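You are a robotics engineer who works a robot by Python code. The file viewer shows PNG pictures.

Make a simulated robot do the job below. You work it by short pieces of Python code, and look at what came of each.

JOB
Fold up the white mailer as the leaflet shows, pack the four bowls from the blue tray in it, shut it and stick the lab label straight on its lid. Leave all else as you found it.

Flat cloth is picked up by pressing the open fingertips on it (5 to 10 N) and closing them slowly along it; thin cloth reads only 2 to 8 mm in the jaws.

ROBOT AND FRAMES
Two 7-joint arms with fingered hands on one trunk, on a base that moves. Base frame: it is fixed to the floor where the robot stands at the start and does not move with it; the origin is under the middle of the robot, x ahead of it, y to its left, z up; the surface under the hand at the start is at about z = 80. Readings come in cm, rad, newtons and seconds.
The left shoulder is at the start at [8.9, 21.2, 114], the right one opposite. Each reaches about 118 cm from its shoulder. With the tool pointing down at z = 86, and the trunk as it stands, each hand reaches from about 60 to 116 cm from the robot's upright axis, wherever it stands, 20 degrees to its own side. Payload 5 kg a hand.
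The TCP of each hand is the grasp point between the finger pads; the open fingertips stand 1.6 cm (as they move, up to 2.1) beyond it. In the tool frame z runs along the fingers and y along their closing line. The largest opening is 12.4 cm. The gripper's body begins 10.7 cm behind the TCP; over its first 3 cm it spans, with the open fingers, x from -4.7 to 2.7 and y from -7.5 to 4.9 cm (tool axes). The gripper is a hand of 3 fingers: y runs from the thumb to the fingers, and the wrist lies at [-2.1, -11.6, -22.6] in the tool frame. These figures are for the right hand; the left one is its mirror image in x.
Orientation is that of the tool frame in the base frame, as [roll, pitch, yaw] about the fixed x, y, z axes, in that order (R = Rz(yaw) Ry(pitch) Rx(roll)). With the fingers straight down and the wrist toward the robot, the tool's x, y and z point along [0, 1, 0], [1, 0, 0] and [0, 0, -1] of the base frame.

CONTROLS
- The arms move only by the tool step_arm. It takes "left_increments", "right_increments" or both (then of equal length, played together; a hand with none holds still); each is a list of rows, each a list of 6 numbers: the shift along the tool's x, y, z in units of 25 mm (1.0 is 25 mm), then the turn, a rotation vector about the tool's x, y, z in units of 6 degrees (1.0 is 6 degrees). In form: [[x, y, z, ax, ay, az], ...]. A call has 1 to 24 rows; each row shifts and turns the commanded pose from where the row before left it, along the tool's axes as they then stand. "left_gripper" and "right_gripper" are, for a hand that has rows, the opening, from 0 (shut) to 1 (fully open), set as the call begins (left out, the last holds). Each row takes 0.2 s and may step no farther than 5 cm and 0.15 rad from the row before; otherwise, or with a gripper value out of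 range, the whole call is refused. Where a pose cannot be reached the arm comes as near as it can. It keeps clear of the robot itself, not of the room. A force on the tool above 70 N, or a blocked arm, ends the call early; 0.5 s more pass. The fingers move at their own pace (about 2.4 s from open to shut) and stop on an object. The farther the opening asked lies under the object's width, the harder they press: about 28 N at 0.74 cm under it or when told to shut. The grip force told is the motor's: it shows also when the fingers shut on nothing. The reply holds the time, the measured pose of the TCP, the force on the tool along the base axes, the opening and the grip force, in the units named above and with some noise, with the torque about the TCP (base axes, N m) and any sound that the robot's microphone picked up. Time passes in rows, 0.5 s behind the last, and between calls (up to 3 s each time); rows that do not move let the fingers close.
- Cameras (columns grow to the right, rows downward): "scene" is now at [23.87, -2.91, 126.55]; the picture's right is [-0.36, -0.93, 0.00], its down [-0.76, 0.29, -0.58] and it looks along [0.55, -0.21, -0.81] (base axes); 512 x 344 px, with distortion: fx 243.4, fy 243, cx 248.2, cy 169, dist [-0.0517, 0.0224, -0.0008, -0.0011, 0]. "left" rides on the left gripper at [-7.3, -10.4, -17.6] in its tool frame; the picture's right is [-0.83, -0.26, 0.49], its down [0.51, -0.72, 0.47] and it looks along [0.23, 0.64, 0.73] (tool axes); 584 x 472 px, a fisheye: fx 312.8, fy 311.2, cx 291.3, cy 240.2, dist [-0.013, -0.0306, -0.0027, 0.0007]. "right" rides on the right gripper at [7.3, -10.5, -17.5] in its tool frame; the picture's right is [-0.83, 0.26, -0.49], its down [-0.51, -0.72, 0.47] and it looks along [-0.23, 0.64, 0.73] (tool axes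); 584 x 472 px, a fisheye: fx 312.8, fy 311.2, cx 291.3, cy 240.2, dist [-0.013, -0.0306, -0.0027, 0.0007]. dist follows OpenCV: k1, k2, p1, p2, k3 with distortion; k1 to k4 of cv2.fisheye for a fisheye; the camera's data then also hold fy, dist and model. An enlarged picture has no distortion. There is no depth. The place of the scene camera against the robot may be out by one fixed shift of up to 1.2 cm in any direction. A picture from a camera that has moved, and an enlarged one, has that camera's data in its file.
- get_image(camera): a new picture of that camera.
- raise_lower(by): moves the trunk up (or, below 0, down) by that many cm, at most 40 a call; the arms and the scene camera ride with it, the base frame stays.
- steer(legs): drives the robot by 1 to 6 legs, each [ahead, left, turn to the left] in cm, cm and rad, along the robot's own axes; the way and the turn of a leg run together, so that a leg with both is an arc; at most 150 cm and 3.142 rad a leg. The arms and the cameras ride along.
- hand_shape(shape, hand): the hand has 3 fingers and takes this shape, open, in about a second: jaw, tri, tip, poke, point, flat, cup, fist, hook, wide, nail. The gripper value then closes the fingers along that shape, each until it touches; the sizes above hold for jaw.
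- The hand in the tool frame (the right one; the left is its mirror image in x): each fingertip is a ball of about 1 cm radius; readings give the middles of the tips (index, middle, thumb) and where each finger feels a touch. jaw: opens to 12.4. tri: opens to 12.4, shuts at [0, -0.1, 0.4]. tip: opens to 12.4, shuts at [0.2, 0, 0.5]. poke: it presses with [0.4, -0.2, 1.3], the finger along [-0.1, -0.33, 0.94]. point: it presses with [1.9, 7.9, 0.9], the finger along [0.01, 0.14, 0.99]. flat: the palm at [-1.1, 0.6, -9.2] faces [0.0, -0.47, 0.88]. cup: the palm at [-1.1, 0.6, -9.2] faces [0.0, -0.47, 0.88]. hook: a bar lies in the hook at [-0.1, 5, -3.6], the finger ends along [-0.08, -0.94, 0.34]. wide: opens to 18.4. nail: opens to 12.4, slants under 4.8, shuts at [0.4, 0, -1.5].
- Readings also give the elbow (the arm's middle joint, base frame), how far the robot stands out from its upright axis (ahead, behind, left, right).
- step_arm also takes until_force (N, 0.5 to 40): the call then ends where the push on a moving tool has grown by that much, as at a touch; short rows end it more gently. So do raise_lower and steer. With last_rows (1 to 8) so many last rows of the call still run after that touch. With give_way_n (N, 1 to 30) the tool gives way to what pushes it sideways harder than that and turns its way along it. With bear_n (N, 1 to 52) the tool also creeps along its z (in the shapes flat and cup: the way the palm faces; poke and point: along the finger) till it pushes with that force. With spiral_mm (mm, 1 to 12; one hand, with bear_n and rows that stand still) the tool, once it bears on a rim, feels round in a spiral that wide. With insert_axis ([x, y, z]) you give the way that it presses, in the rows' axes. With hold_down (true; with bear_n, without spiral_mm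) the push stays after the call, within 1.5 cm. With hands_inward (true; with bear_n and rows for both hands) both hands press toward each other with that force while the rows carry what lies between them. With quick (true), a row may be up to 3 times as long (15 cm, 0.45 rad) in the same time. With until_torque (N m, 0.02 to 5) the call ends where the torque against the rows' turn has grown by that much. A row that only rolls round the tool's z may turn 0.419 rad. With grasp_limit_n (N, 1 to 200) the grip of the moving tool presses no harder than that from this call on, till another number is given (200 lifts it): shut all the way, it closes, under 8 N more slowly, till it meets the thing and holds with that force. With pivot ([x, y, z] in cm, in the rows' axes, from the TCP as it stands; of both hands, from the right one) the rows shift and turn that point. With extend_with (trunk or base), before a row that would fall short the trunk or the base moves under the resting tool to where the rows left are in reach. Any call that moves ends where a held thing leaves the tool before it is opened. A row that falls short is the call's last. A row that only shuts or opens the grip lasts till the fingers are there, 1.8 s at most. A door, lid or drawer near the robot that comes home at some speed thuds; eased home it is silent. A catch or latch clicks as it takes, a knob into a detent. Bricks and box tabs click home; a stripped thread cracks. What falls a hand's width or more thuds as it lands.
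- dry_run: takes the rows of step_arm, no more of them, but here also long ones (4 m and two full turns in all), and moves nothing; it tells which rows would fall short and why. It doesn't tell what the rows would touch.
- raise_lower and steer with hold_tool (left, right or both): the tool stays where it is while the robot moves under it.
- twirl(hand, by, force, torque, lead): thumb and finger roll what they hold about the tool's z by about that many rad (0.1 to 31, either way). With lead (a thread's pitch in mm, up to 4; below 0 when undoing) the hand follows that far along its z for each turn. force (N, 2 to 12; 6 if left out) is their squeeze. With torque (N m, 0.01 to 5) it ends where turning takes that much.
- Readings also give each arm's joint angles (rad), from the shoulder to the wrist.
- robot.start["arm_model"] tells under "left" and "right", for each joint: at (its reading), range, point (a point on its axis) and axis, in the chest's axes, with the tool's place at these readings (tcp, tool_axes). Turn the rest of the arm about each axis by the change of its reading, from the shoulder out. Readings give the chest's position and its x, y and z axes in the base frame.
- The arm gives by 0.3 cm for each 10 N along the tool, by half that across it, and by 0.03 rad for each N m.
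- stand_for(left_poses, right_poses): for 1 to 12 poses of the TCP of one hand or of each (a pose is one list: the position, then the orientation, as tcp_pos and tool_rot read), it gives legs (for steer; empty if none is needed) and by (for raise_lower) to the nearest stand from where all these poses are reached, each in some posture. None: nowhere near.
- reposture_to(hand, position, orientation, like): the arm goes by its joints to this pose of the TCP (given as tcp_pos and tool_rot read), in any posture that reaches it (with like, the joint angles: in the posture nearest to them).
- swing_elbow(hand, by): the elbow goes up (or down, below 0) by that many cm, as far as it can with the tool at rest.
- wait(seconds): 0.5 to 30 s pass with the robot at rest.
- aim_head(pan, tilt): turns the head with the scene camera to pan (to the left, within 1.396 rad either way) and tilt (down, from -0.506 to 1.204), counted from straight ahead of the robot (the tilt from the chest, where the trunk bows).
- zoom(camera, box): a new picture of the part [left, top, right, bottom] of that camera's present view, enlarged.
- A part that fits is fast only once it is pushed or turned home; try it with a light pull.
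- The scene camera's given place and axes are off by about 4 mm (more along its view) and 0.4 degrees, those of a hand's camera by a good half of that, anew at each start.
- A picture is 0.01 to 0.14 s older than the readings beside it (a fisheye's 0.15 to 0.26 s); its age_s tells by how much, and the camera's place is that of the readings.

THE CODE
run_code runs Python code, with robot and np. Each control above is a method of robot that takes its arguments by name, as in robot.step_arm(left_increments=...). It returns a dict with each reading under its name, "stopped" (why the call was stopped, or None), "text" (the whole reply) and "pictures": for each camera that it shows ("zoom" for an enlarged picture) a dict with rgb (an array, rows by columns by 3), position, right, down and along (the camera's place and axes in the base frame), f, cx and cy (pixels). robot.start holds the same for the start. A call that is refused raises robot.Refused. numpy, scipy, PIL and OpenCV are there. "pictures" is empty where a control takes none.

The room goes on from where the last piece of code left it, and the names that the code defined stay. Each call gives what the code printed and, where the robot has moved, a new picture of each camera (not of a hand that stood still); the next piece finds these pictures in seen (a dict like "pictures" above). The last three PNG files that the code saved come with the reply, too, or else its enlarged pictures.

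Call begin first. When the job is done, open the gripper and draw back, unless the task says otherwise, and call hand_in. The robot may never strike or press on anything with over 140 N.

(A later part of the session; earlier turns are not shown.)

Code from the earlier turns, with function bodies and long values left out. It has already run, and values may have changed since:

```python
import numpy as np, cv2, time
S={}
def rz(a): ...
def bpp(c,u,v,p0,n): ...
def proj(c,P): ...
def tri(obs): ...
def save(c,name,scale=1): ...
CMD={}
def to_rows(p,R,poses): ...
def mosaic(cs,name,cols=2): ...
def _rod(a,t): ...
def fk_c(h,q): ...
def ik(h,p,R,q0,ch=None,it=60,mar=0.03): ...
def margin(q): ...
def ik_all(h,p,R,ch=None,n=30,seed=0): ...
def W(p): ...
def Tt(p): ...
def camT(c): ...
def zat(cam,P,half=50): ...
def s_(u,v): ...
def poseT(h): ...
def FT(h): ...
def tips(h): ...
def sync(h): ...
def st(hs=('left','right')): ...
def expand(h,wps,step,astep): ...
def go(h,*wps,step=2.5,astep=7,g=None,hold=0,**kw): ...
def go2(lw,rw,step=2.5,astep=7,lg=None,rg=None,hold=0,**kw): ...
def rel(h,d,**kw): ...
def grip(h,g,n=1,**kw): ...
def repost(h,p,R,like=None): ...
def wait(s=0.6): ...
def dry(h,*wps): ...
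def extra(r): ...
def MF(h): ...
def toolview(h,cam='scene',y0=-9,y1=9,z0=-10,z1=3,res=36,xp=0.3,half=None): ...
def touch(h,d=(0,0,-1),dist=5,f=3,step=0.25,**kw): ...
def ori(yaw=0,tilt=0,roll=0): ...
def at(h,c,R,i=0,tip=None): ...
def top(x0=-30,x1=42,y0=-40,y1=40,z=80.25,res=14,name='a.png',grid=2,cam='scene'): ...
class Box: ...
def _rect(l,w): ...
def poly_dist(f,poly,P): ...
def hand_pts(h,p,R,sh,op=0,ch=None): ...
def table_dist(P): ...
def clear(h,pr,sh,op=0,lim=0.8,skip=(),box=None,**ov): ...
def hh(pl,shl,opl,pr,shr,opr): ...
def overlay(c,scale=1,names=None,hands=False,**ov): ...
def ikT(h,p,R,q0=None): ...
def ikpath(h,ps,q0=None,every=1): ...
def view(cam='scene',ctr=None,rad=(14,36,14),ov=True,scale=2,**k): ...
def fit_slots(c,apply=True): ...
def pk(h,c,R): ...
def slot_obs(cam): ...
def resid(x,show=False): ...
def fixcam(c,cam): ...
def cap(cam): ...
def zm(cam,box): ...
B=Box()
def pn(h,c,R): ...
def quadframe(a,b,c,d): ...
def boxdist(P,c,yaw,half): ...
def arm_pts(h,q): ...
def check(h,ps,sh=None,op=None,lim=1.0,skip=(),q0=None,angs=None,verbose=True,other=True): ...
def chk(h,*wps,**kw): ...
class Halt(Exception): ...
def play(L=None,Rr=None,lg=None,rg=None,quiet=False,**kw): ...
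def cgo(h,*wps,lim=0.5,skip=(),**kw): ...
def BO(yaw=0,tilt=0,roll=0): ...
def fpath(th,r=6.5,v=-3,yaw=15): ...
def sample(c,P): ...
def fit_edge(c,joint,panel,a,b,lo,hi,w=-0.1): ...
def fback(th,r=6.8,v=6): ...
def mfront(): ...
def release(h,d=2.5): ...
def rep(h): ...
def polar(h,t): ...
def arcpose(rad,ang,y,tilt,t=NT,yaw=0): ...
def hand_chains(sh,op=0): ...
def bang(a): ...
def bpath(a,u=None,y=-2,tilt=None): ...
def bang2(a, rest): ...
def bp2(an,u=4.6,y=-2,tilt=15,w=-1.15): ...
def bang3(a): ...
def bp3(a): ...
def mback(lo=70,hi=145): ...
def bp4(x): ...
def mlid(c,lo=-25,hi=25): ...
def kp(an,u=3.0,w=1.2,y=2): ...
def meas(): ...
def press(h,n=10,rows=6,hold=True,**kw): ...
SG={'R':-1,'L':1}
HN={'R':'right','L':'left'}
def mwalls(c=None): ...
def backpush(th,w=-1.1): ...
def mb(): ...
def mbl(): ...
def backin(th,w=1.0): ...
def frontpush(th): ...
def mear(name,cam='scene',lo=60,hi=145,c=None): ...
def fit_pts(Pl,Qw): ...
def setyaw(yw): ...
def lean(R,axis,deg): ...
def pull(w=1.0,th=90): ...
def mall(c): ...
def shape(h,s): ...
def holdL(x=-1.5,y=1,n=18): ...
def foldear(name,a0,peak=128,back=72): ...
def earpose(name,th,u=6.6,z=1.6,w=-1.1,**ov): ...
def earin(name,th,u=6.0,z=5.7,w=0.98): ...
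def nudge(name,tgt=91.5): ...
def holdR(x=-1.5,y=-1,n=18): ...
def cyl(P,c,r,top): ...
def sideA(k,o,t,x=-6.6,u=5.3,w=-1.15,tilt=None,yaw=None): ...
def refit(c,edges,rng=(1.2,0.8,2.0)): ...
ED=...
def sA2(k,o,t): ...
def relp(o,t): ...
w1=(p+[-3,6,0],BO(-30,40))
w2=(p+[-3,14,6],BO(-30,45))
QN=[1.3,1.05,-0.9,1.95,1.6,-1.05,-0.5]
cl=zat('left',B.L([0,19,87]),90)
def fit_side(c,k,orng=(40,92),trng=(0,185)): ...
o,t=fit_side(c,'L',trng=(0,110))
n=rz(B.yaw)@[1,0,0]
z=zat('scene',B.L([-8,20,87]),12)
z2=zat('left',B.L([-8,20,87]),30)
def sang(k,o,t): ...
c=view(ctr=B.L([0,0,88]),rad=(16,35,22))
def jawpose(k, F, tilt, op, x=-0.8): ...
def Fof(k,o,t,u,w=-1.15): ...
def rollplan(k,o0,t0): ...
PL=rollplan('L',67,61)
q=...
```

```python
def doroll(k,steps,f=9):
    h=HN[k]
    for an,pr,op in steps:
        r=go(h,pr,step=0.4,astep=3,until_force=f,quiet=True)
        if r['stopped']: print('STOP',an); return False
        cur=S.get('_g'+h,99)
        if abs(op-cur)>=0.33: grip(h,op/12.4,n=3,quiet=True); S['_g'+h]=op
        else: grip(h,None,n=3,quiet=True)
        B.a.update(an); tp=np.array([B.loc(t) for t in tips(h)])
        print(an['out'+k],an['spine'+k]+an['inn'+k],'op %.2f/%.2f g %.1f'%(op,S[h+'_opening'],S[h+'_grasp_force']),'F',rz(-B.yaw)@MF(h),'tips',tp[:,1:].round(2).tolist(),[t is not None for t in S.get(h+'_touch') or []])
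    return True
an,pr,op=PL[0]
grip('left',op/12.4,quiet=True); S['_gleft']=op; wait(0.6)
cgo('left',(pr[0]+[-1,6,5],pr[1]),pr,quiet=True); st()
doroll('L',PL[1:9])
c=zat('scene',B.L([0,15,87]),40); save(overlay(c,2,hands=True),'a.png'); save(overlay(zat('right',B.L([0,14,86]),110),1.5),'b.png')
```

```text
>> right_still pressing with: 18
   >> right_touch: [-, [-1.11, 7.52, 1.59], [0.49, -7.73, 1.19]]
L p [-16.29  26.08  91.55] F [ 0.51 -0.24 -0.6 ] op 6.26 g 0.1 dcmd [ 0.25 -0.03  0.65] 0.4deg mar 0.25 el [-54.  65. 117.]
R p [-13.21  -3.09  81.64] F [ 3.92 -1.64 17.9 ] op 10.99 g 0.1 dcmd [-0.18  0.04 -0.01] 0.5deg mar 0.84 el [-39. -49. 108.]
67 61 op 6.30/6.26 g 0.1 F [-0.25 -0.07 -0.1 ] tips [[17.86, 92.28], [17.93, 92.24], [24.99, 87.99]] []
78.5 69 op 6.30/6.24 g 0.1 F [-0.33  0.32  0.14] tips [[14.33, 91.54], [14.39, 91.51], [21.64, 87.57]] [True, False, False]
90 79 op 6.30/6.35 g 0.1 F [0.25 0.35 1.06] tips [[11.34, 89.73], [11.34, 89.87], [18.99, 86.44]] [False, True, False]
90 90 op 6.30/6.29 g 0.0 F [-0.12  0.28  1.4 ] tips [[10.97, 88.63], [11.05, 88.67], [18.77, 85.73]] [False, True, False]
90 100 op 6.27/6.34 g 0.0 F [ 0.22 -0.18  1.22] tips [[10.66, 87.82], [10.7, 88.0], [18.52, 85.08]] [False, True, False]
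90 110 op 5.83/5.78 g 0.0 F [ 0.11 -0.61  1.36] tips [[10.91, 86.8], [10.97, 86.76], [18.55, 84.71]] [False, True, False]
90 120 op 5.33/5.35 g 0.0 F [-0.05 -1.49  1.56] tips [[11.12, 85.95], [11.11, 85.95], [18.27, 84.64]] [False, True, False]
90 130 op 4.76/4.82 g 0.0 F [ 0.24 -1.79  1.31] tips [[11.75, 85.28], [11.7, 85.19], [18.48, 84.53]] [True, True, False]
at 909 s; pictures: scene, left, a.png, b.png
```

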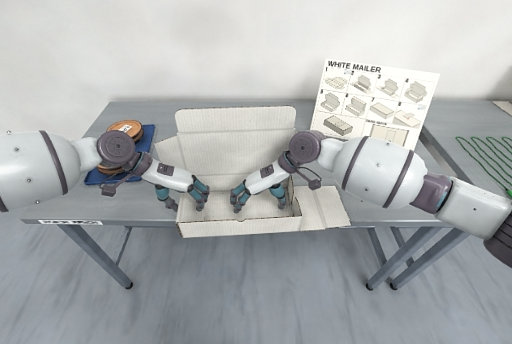

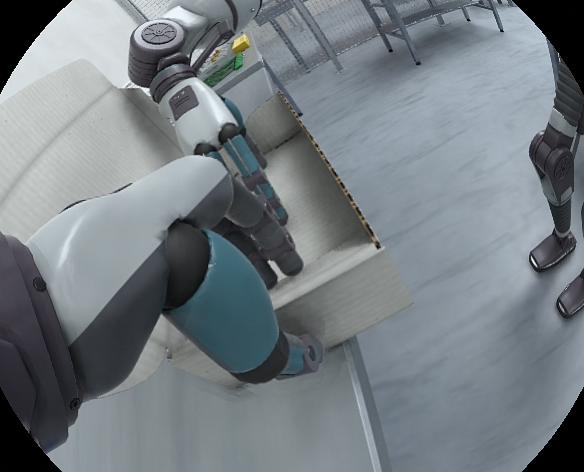

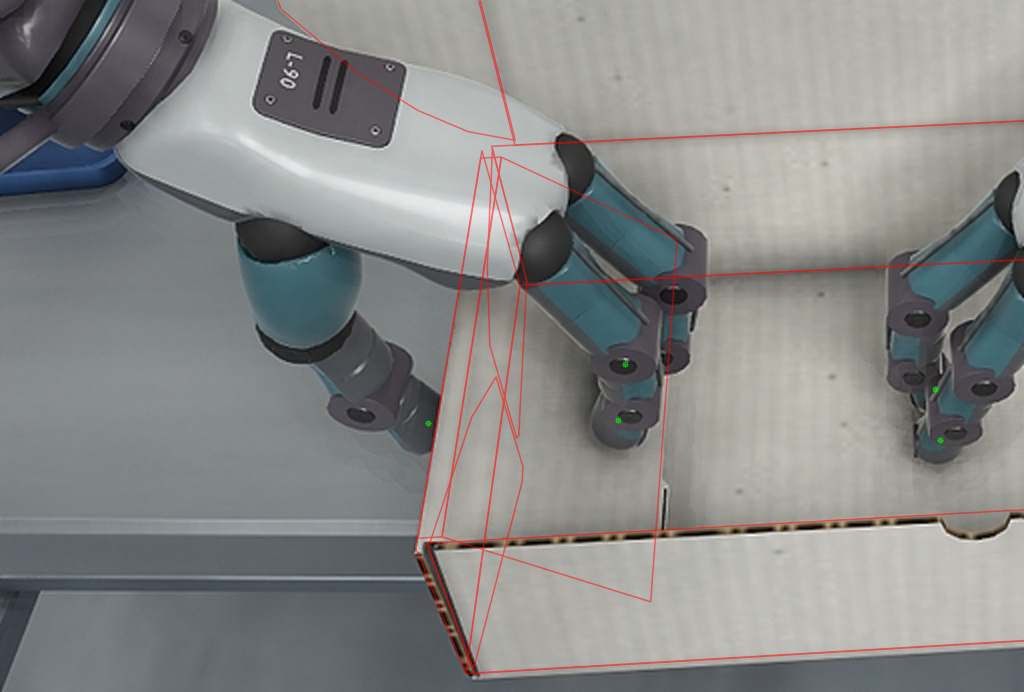

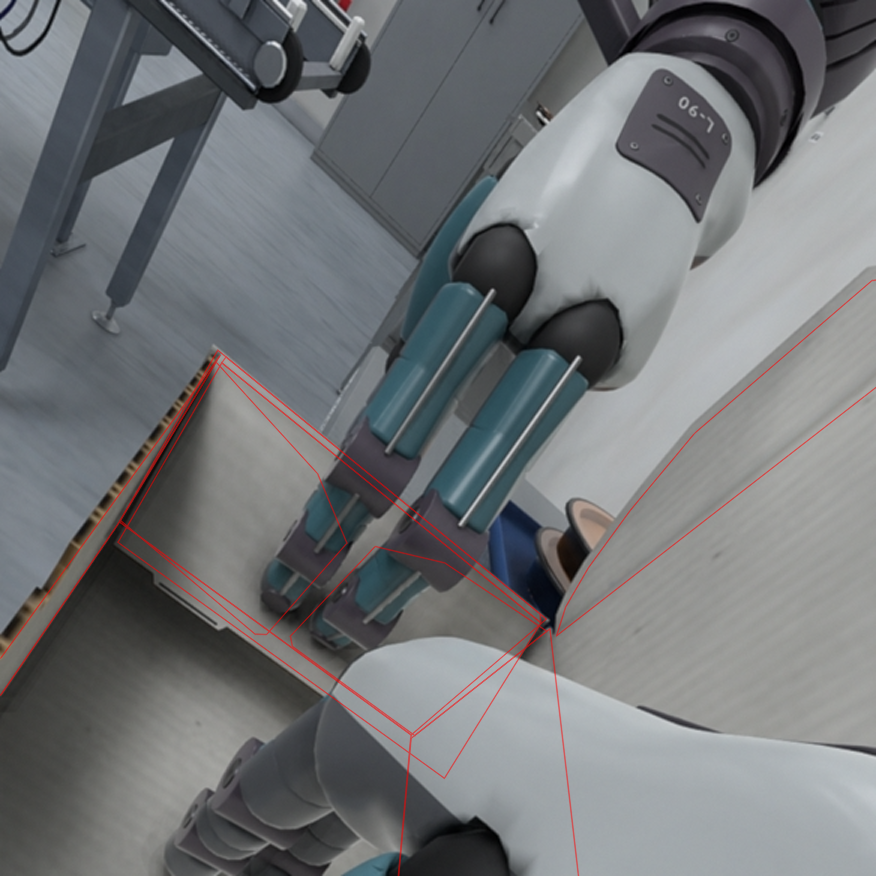

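```python
def doroll(k,steps,f=9):
    h=HN[k]
    for an,pr,op in steps:
        r=go(h,pr,step=0.4,astep=3,until_force=f,quiet=True); snd(r)
        if r['stopped']: print('STOP',an); return False
        cur=S.get('_g'+h,99)
        if abs(op-cur)>=0.33: r=grip(h,op/12.4,n=3,quiet=True); S['_g'+h]=op
        else: r=grip(h,None,n=3,quiet=True)
        snd(r)
        B.a.update(an); tp=np.array([B.loc(t) for t in tips(h)])
        print(an['out'+k],an['spine'+k]+an['inn'+k],'op %.2f/%.2f g %.1f'%(op,S[h+'_opening'],S[h+'_grasp_force']),'F',rz(-B.yaw)@MF(h),'tips',tp[:,1:].round(2).tolist(),[t is not None for t in S.get(h+'_touch') or []])
    return True
def snd(r):
    known=('t:','left_','right_','trunk travel','robot x','stands out','chest','head pan','right joints allow','left joints allow','stopped in')
    for l in r['text'].split('\n'):
        if l.strip() and not l.startswith(known): print('   ##',l)
doroll('L',PL[9:])
c=zat('scene',B.L([0,15,87]),40); save(overlay(c,2,hands=True),'a.png'); save(zat('right',B.L([0,16,84]),90),'b.png',1.5)
```

```text
90 138 op 4.26/4.11 g 0.1 F [-0.23 -1.81  1.37] tips [[12.22, 84.55], [12.26, 84.52], [18.43, 84.28]] [True, True, False]
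90 146 op 3.73/3.39 g 2.3 F [ 0.34 -2.54  0.99] tips [[12.8, 84.19], [12.78, 84.21], [18.03, 84.18]] [True, True, True]
   >> left_touch: [[-0.89, 2.25, 0.96], [1.63, 2.15, 0.86], -]
   >> right_still pressing with: 18
   >> right_touch: [-, [-1.11, 7.49, 1.61], [0.57, -7.59, 1.14]]
   >> stopped in row 1 (left hand): the held thing left the tool; the commanded pose is now the measured one
STOP {'outL': 90, 'spineL': 90, 'innL': 63}
at 917 s; pictures: scene, left, a.png, b.png
```

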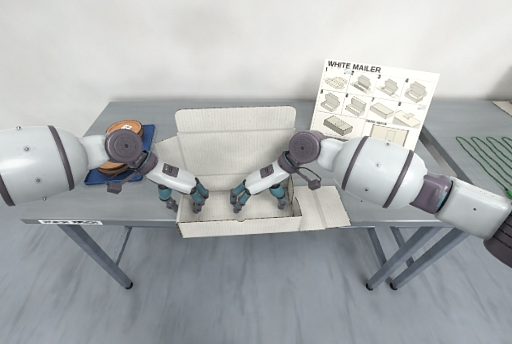

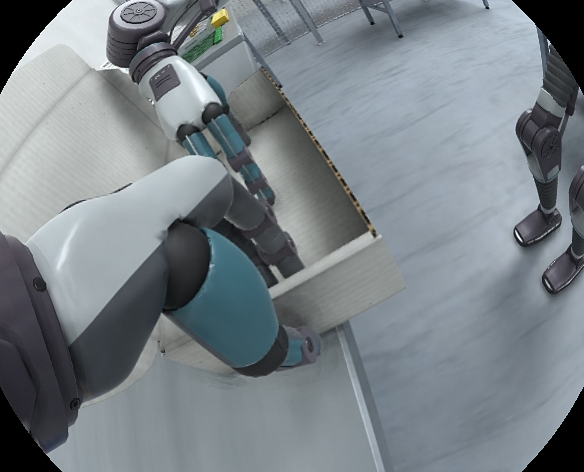

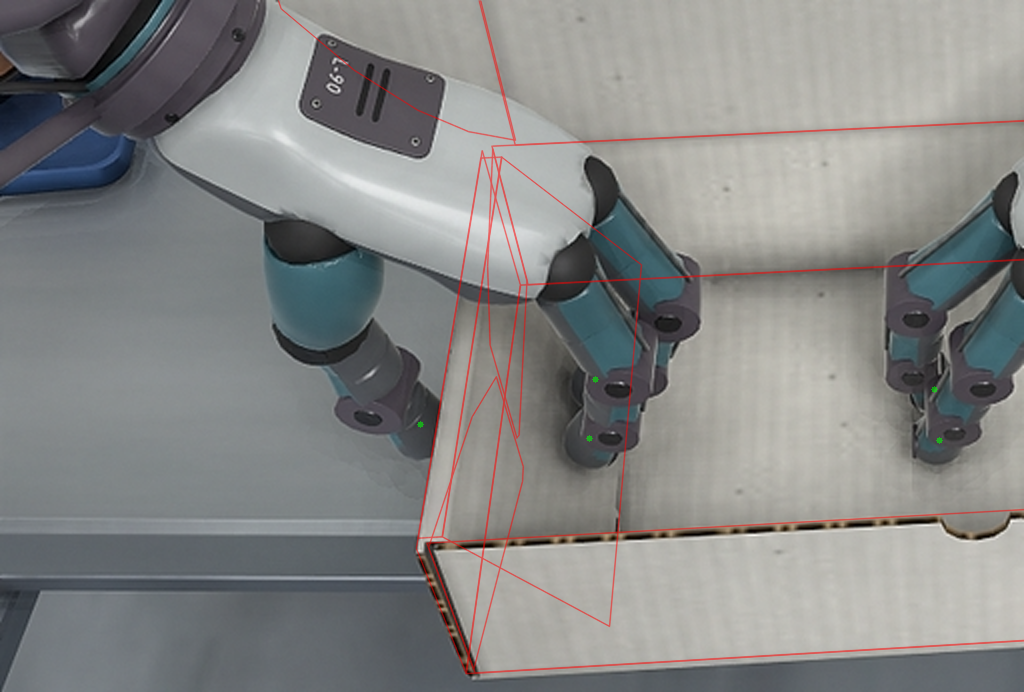

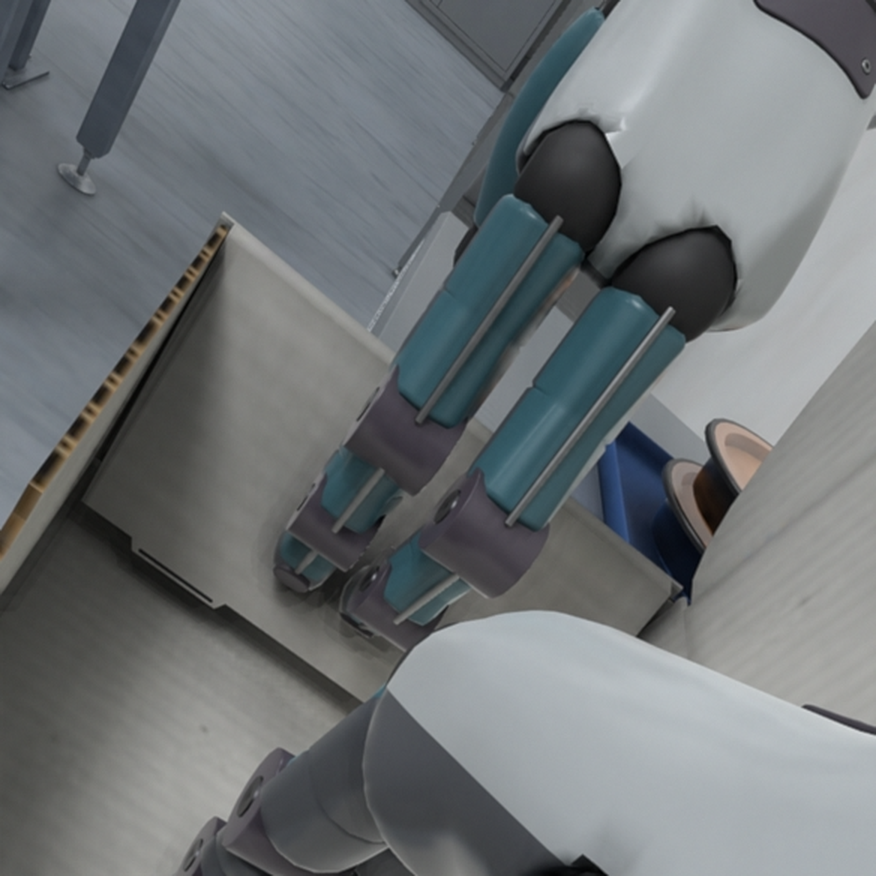

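```python
def doroll(k,steps,f=9,dy=0):
    h=HN[k]
    for an,pr,op in steps:
        pr=(pr[0]+rz(B.yaw)@[0,SG[k]*dy,0],pr[1])
        for tr in range(3):
            r=go(h,pr,step=0.4,astep=3,until_force=f,quiet=True); snd(r)
            if not(r['stopped'] and 'left the tool' in str(r['stopped'])+r['text']): break
        if r['stopped']: print('STOP',an); return False
        cur=S.get('_g'+h,99)
        try:
            if abs(op-cur)>=0.33: S['_g'+h]=op; r=grip(h,op/12.4,n=3,quiet=True)
            else: r=grip(h,None,n=3,quiet=True)
        except Halt as e: print(e)
        snd(r)
        B.a.update(an); tp=np.array([B.loc(t) for t in tips(h)])
        print(an['out'+k],an['spine'+k]+an['inn'+k],'op %.2f/%.2f g %.1f'%(op,S[h+'_opening'],S[h+'_grasp_force']),'F',rz(-B.yaw)@MF(h),'tips',tp[:,1:].round(2).tolist(),[t is not None for t in S.get(h+'_touch') or []])
    return True
doroll('L',PL[11:],dy=-0.2)
c=zat('scene',B.L([0,15,87]),40); save(overlay(c,2,hands=True),'a.png'); save(zat('right',B.L([0,16,84]),90),'b.png',1.5)
```

```text
90 153 op 3.25/2.98 g 2.8 F [-0.01 -0.22  0.58] tips [[13.4, 84.54], [13.39, 84.67], [18.13, 84.71]] [True, True, True]
   >> left_touch: [[-0.79, 1.91, 1.03], [1.44, 1.85, 0.93], -]
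   >> right_still pressing with: 18
   >> right_touch: [-, [-1.18, 7.55, 1.59], [0.6, -7.7, 1.22]]
   >> stopped in row 1 (left hand): the held thing left the tool; the commanded pose is now the measured one
90 160 op 2.75/2.54 g 4.9 F [-0.11 -1.15  0.49] tips [[13.84, 84.32], [13.78, 84.22], [17.87, 84.49]] [True, True, True]
90 166 op 2.32/2.36 g 0.0 F [-0.08 -1.8   1.51] tips [[13.83, 84.26], [13.81, 84.29], [18.26, 84.42]] [True, True, False]
90 171 op 1.95/2.04 g 4.6 F [-0.35 -2.31  1.02] tips [[14.16, 84.05], [14.02, 84.2], [17.97, 84.41]] [True, True, True]
90 176 op 1.59/1.98 g 16.6 F [ 0.55 -4.61  1.25] tips [[14.13, 84.08], [14.14, 84.02], [17.87, 84.36]] [True, True, True]
90 180 op 1.30/1.93 g 13.4 F [-0.31 -6.44  1.86] tips [[14.33, 84.19], [14.25, 84.22], [17.85, 84.4]] [True, True, True]
at 934 s; pictures: scene, left, a.png, b.png
```

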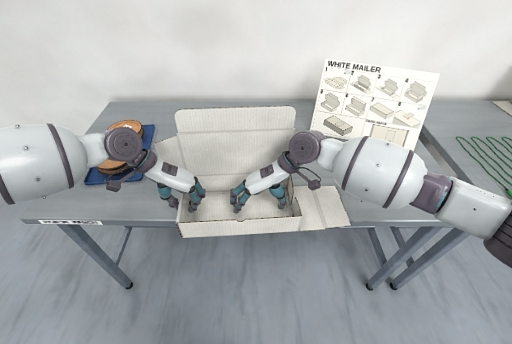

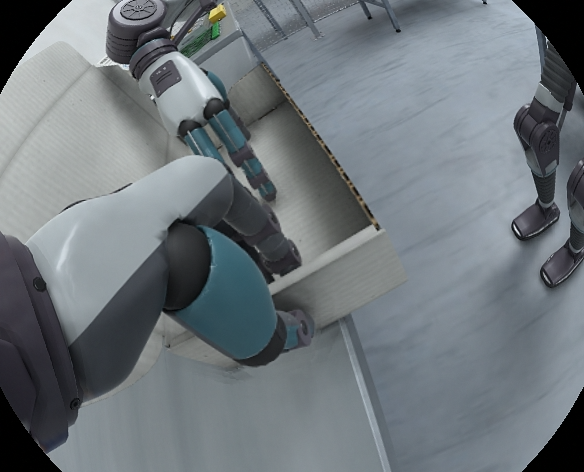

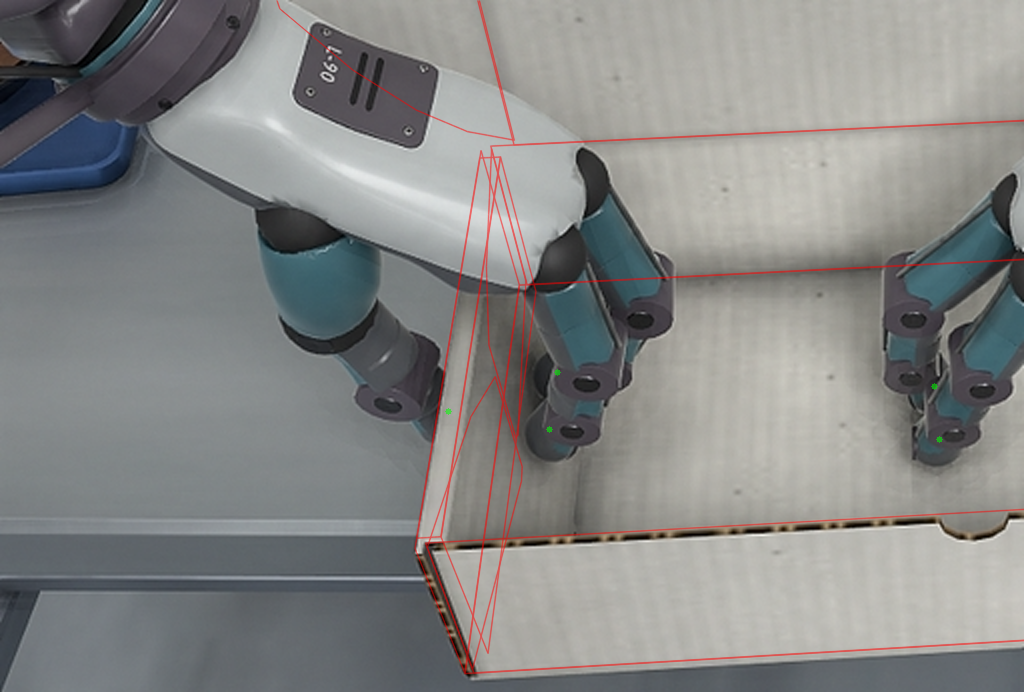

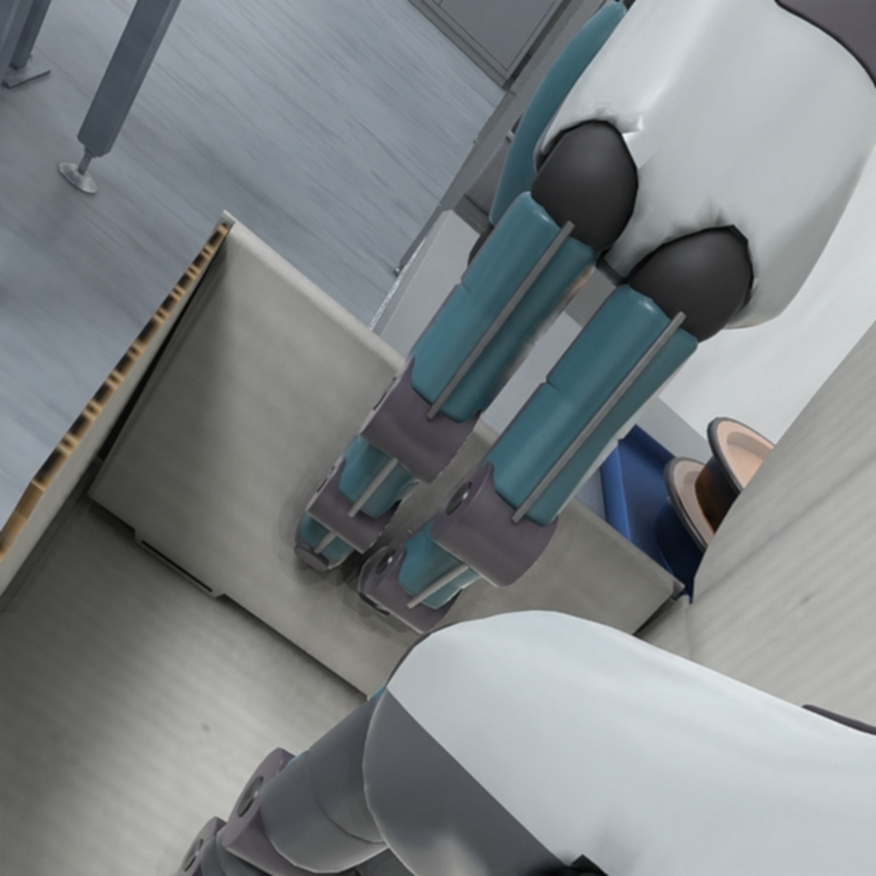

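```python
def info(h):
    tp=np.array([B.loc(t) for t in tips(h)])
    print('op %.2f g %.1f'%(S[h+'_opening'],S[h+'_grasp_force']),'F',rz(-B.yaw)@MF(h),'tips',tp[:,1:].round(2).tolist(),[t is not None for t in S.get(h+'_touch') or []])
for op in (0.9,0.5):
    try: r=grip('left',op/12.4,n=5,quiet=True); snd(r)
    except Halt as e: print(e)
    info('left')
c=zat('scene',B.L([0,15,87]),40); save(overlay(c,2,hands=True),'a.png'); save(zat('right',B.L([0,16,84]),90),'b.png',1.5)
```

```text
op 1.80 g 27.7 F [ 0.7  -4.52  1.3 ] tips [[14.66, 84.12], [14.55, 84.05], [17.76, 84.5]] [True, True, True]
op 1.76 g 28.0 F [ 0.59 -2.3   0.84] tips [[14.84, 84.09], [14.67, 84.24], [17.79, 84.48]] [True, True, True]
at 939 s; pictures: scene, a.png, b.png
```

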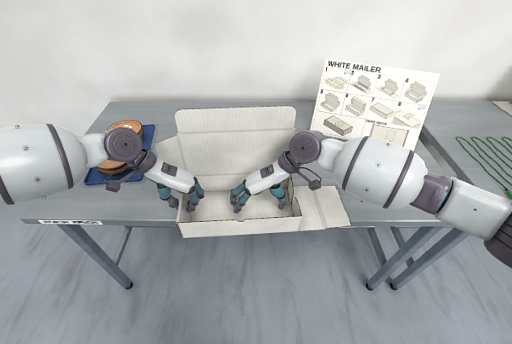

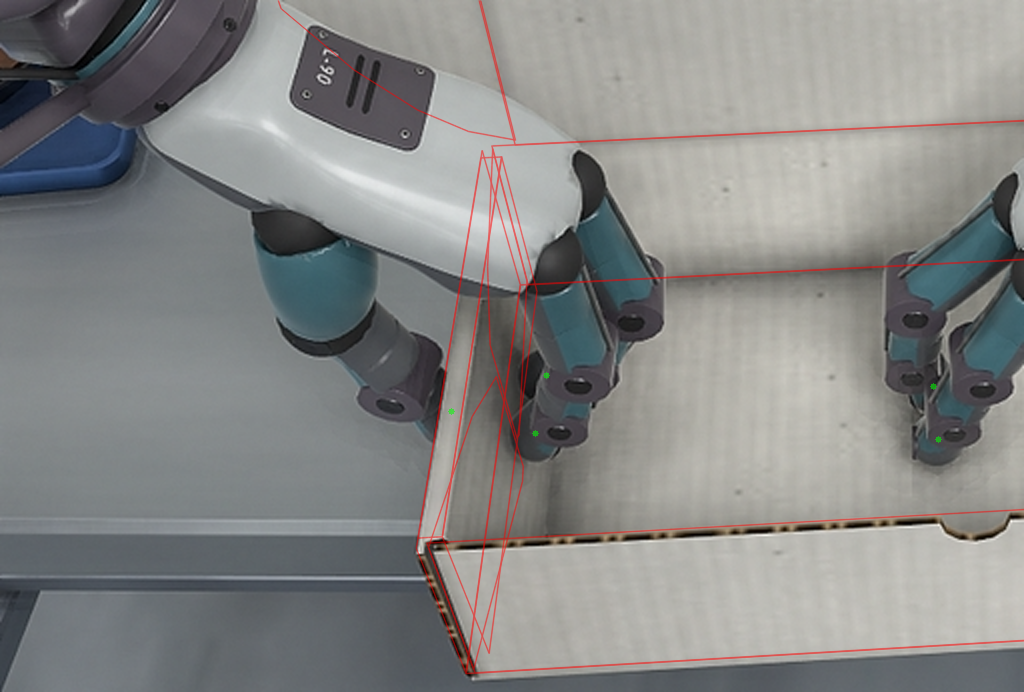

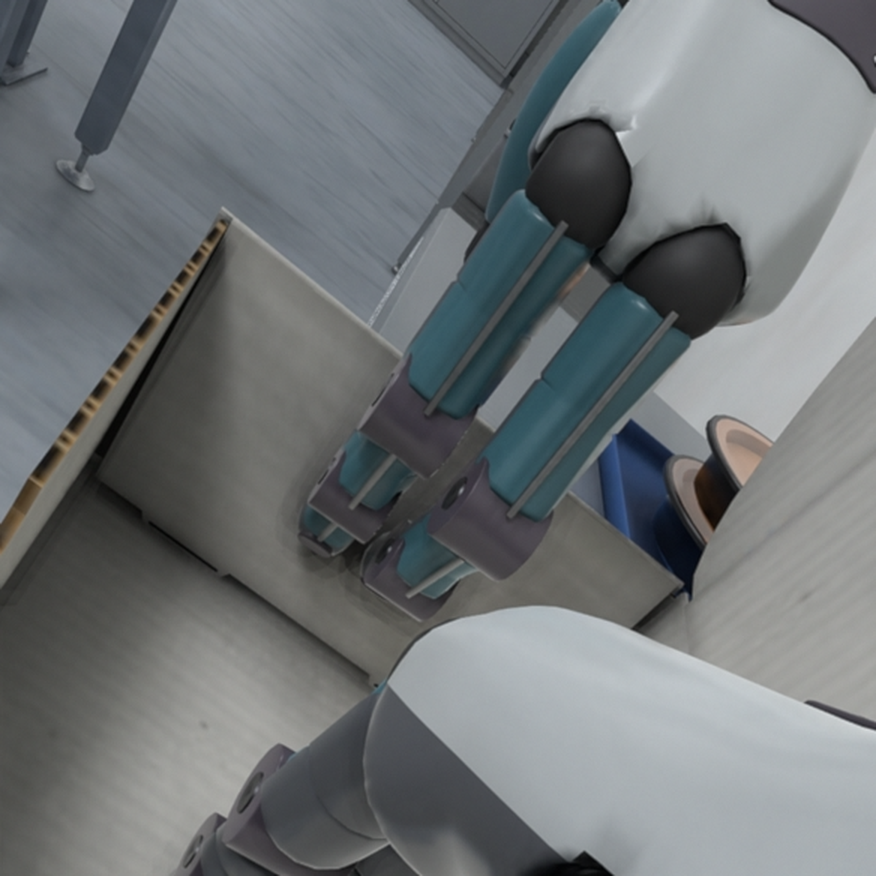

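```python
def sgrip(h,op,n=5,**kw):
    try: r=grip(h,op/12.4,n=n,quiet=True,**kw); snd(r)
    except Halt as e: print(e)
    S['_g'+h]=op; info(h)
sgrip('left',2.6)
go('left',(B.L([-0.8,16.4,82.5]),BO(-90,0)),step=0.4,quiet=True); 
sgrip('left',2.2); sgrip('left',1.5); sgrip('left',0.3,n=8)
c=zat('scene',B.L([0,15,87]),40); save(overlay(c,2,hands=True),'a.png'); save(zat('right',B.L([0,16,84]),90),'b.png',1.5)
```

```text
['heard: click, click, click, click']
   ## heard: click, click, click, click
op 2.37 g 0.0 F [0.14 0.64 0.29] tips [[14.29, 83.95], [14.29, 83.94], [18.87, 84.12]] []
op 2.37 g 0.0 F [0.1  0.04 0.17] tips [[14.41, 81.98], [14.29, 81.97], [18.57, 82.21]] []
op 1.46 g 0.0 F [ 0.24  0.17 -0.08] tips [[14.36, 81.97], [14.57, 81.98], [18.09, 82.07]] []
op 0.86 g 18.8 F [ 0.25  2.31 -0.13] tips [[15.42, 82.03], [15.3, 82.04], [17.85, 82.26]] [True, True, True]
at 952 s; pictures: scene, left, a.png, b.png
```

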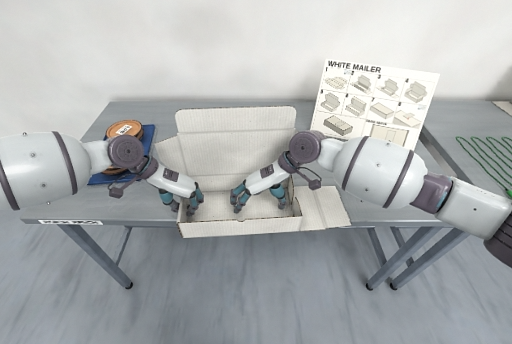

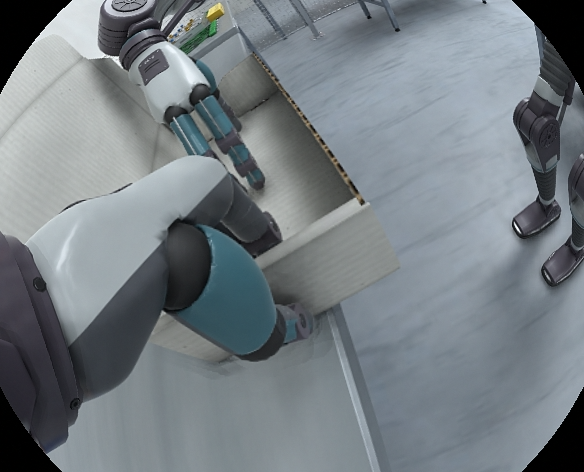

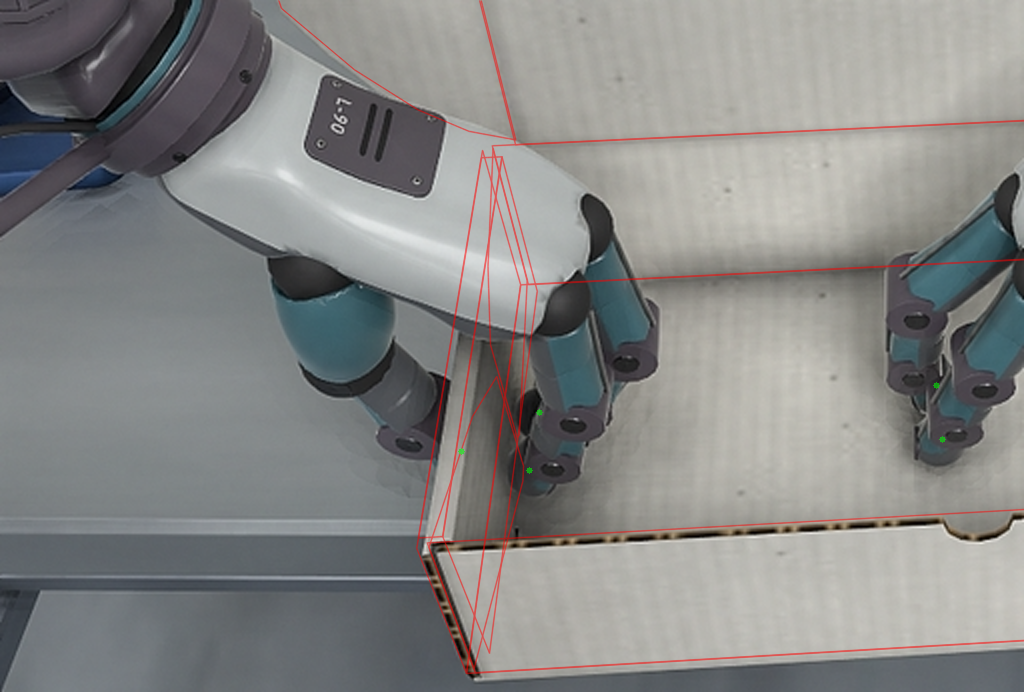

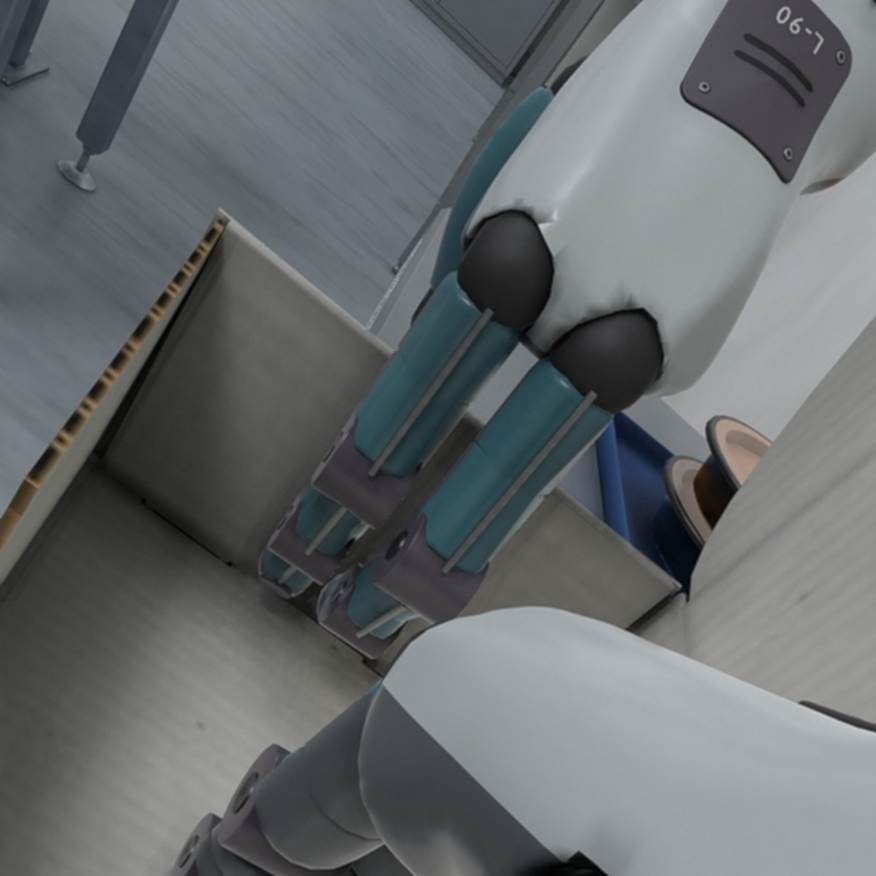

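```python
sgrip('left',4.0)
go('left',(CMD['left'][0]+[0,0,10],None),step=1.5,quiet=True); B.a.update(sang('L',90,180)); B.a.update(earFL=90,earBL=90)
i1=zat('right',B.L([0,16,84]),90)
cgo('left',(B.L([-5,30,99]),BO(-80,0)),g=1,quiet=True); S['_gleft']=12.4
release('right',3); cgo('right',(B.L([-2,-8,94]),BO(90,0)),(B.L([-7,-34,99]),BO(60,5)),lim=0.2,quiet=True); wait(0.6)
c=view(ctr=B.L([0,0,88]),rad=(16,35,22)); refit(c,ED); mall(c)
for n in ('earFR','earBR'): m,_=mear(n,lo=78,hi=105); B.a[n]=m[0]; print(n,m)
save(overlay(c,2.2,hands=True),'a.png'); mosaic([i1,zat('right',B.L([0,16,84]),50),zat('left',B.L([0,17,86]),100),zat('left',B.L([0,-17,84]),60)],'b.png')
```

```text
op 4.00 g 0.2 F [-0.13  0.38 -0.2 ] tips [[13.49, 82.08], [13.29, 81.98], [19.38, 82.19]] []
refit [-40.37   0.    -0.1    0.  ] [-13.79   3.14  80.2 ] 3.65
(90.75, -52.0) (88.25, -33.8)
earFR (88.75, -67.1)
earBR (92.25, -53.7)
at 970 s; pictures: scene, right, left, a.png, b.png
```

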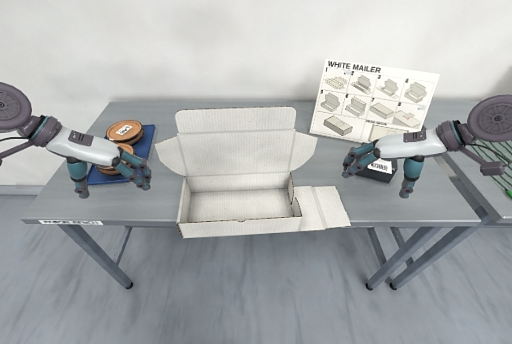

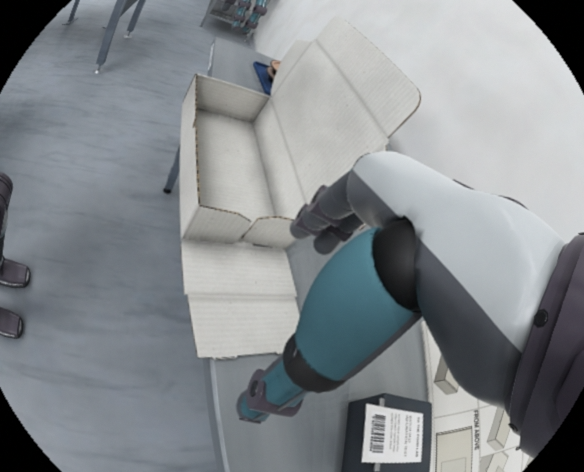

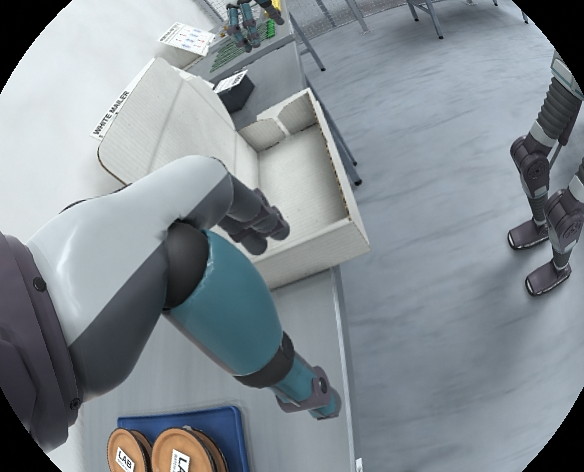

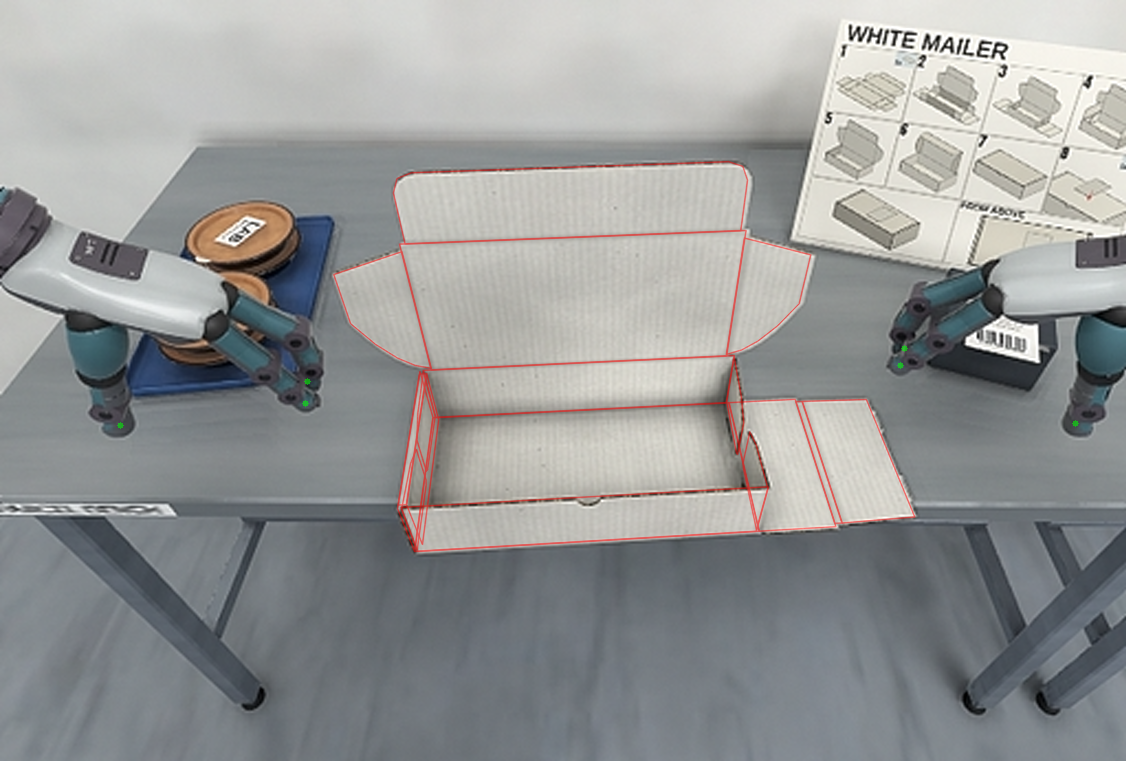

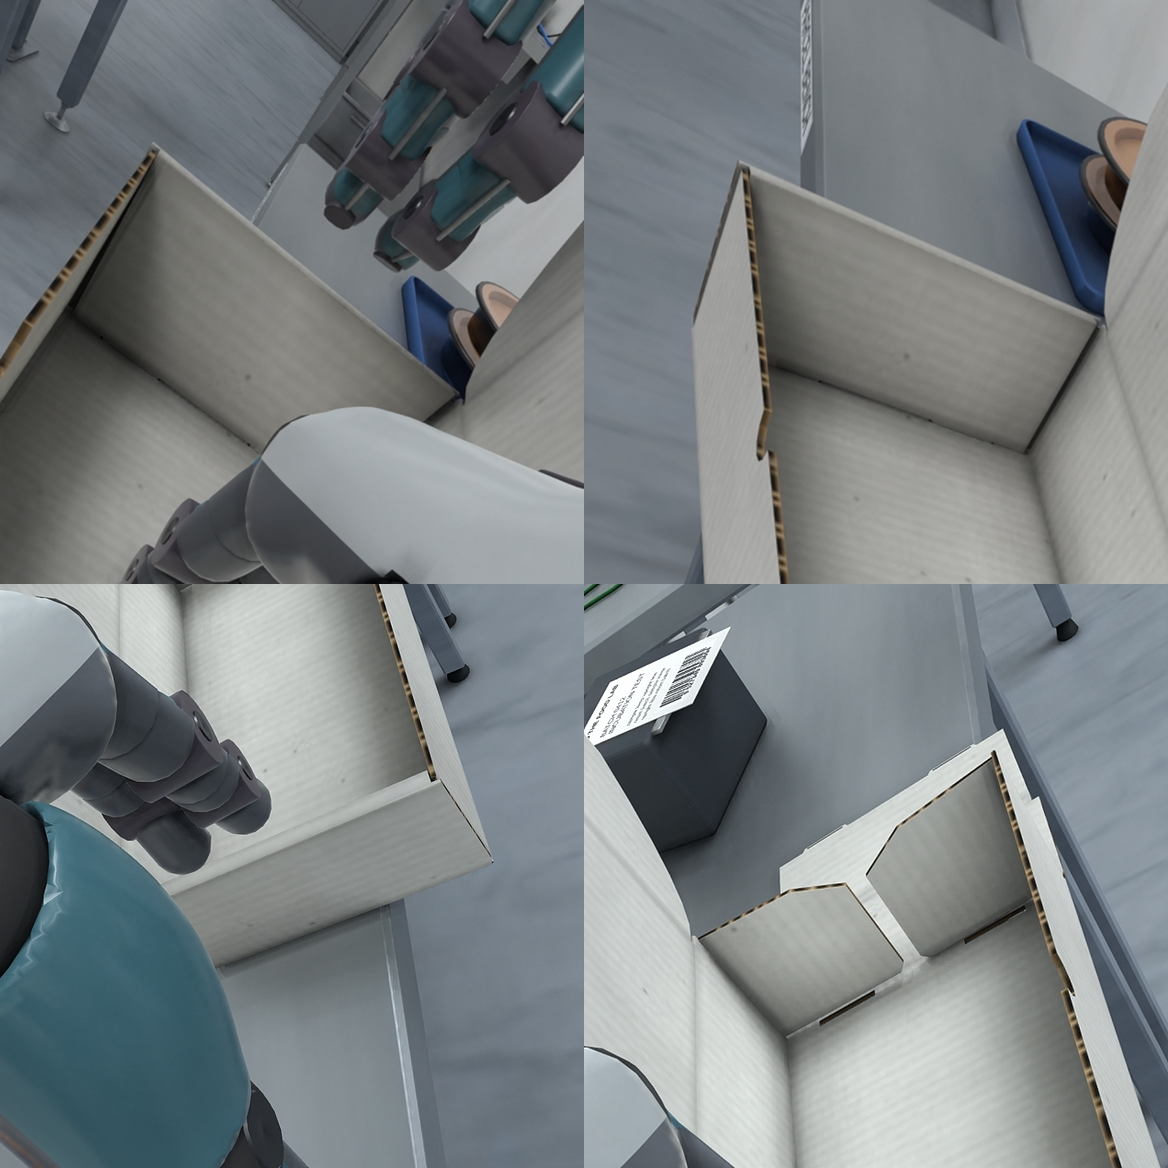

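```python
def movebox(k,o,yaw,z=85.3):
    h=HN[k]; g=SG[k]; loc=np.array([-0.8,g*16.6,z])
    grip(h,4/12.4,quiet=True); wait(0.6)
    cgo(h,(B.L(loc+[0,0,7]),BO(-g*90,0)),(B.L(loc),BO(-g*90,0)),lim=0.3,quiet=True)
    sgrip(h,0.4,n=6,grasp_limit_n=12)
    o0=B.o[:2].copy(); y0=B.yaw; ps=[]; n=int(max(np.linalg.norm(np.array(o)-o0)/0.8,abs(yaw-y0)/1.2))+1
    for s in np.linspace(0,1,n+1)[1:]:
        B.o[:2]=o0+(np.array(o)-o0)*s; B.yaw=y0+(yaw-y0)*s; ps.append((B.L(loc),BO(-g*90,0)))
    r=go(h,*ps,step=1.0,hold=2,quiet=True); info(h)
    sgrip(h,4.0,grasp_limit_n=200); go(h,(CMD[h][0]+[0,0,7],None),step=1.5,quiet=True)
movebox('L',(-13.0,2.0),-4)
cgo('left',(B.L([-3,24,98]),BO(-90,0)),g=1,quiet=True); wait(0.6)
c=view(ctr=B.L([0,0,88]),rad=(16,35,22)); refit(c,ED,rng=(1.5,1.0,3)); save(overlay(c,2.2,hands=True),'a.png')
```

```text
op 0.87 g 12.1 F [ 0.02  0.07 -0.02] tips [[15.46, 85.06], [15.28, 85.04], [17.82, 85.11]] [True, True, True]
op 0.87 g 12.0 F [0.19 0.22 0.01] tips [[15.32, 85.06], [15.31, 84.98], [17.93, 85.14]] [True, True, True]
op 4.12 g 0.1 F [-0.01 -0.05 -0.12] tips [[13.81, 84.9], [13.61, 84.95], [19.71, 85.16]] []
refit [-40.82   0.6   -0.     2.25] [-12.4   2.   80.2] -1.75
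at 988 s; pictures: scene, left, a.png
```

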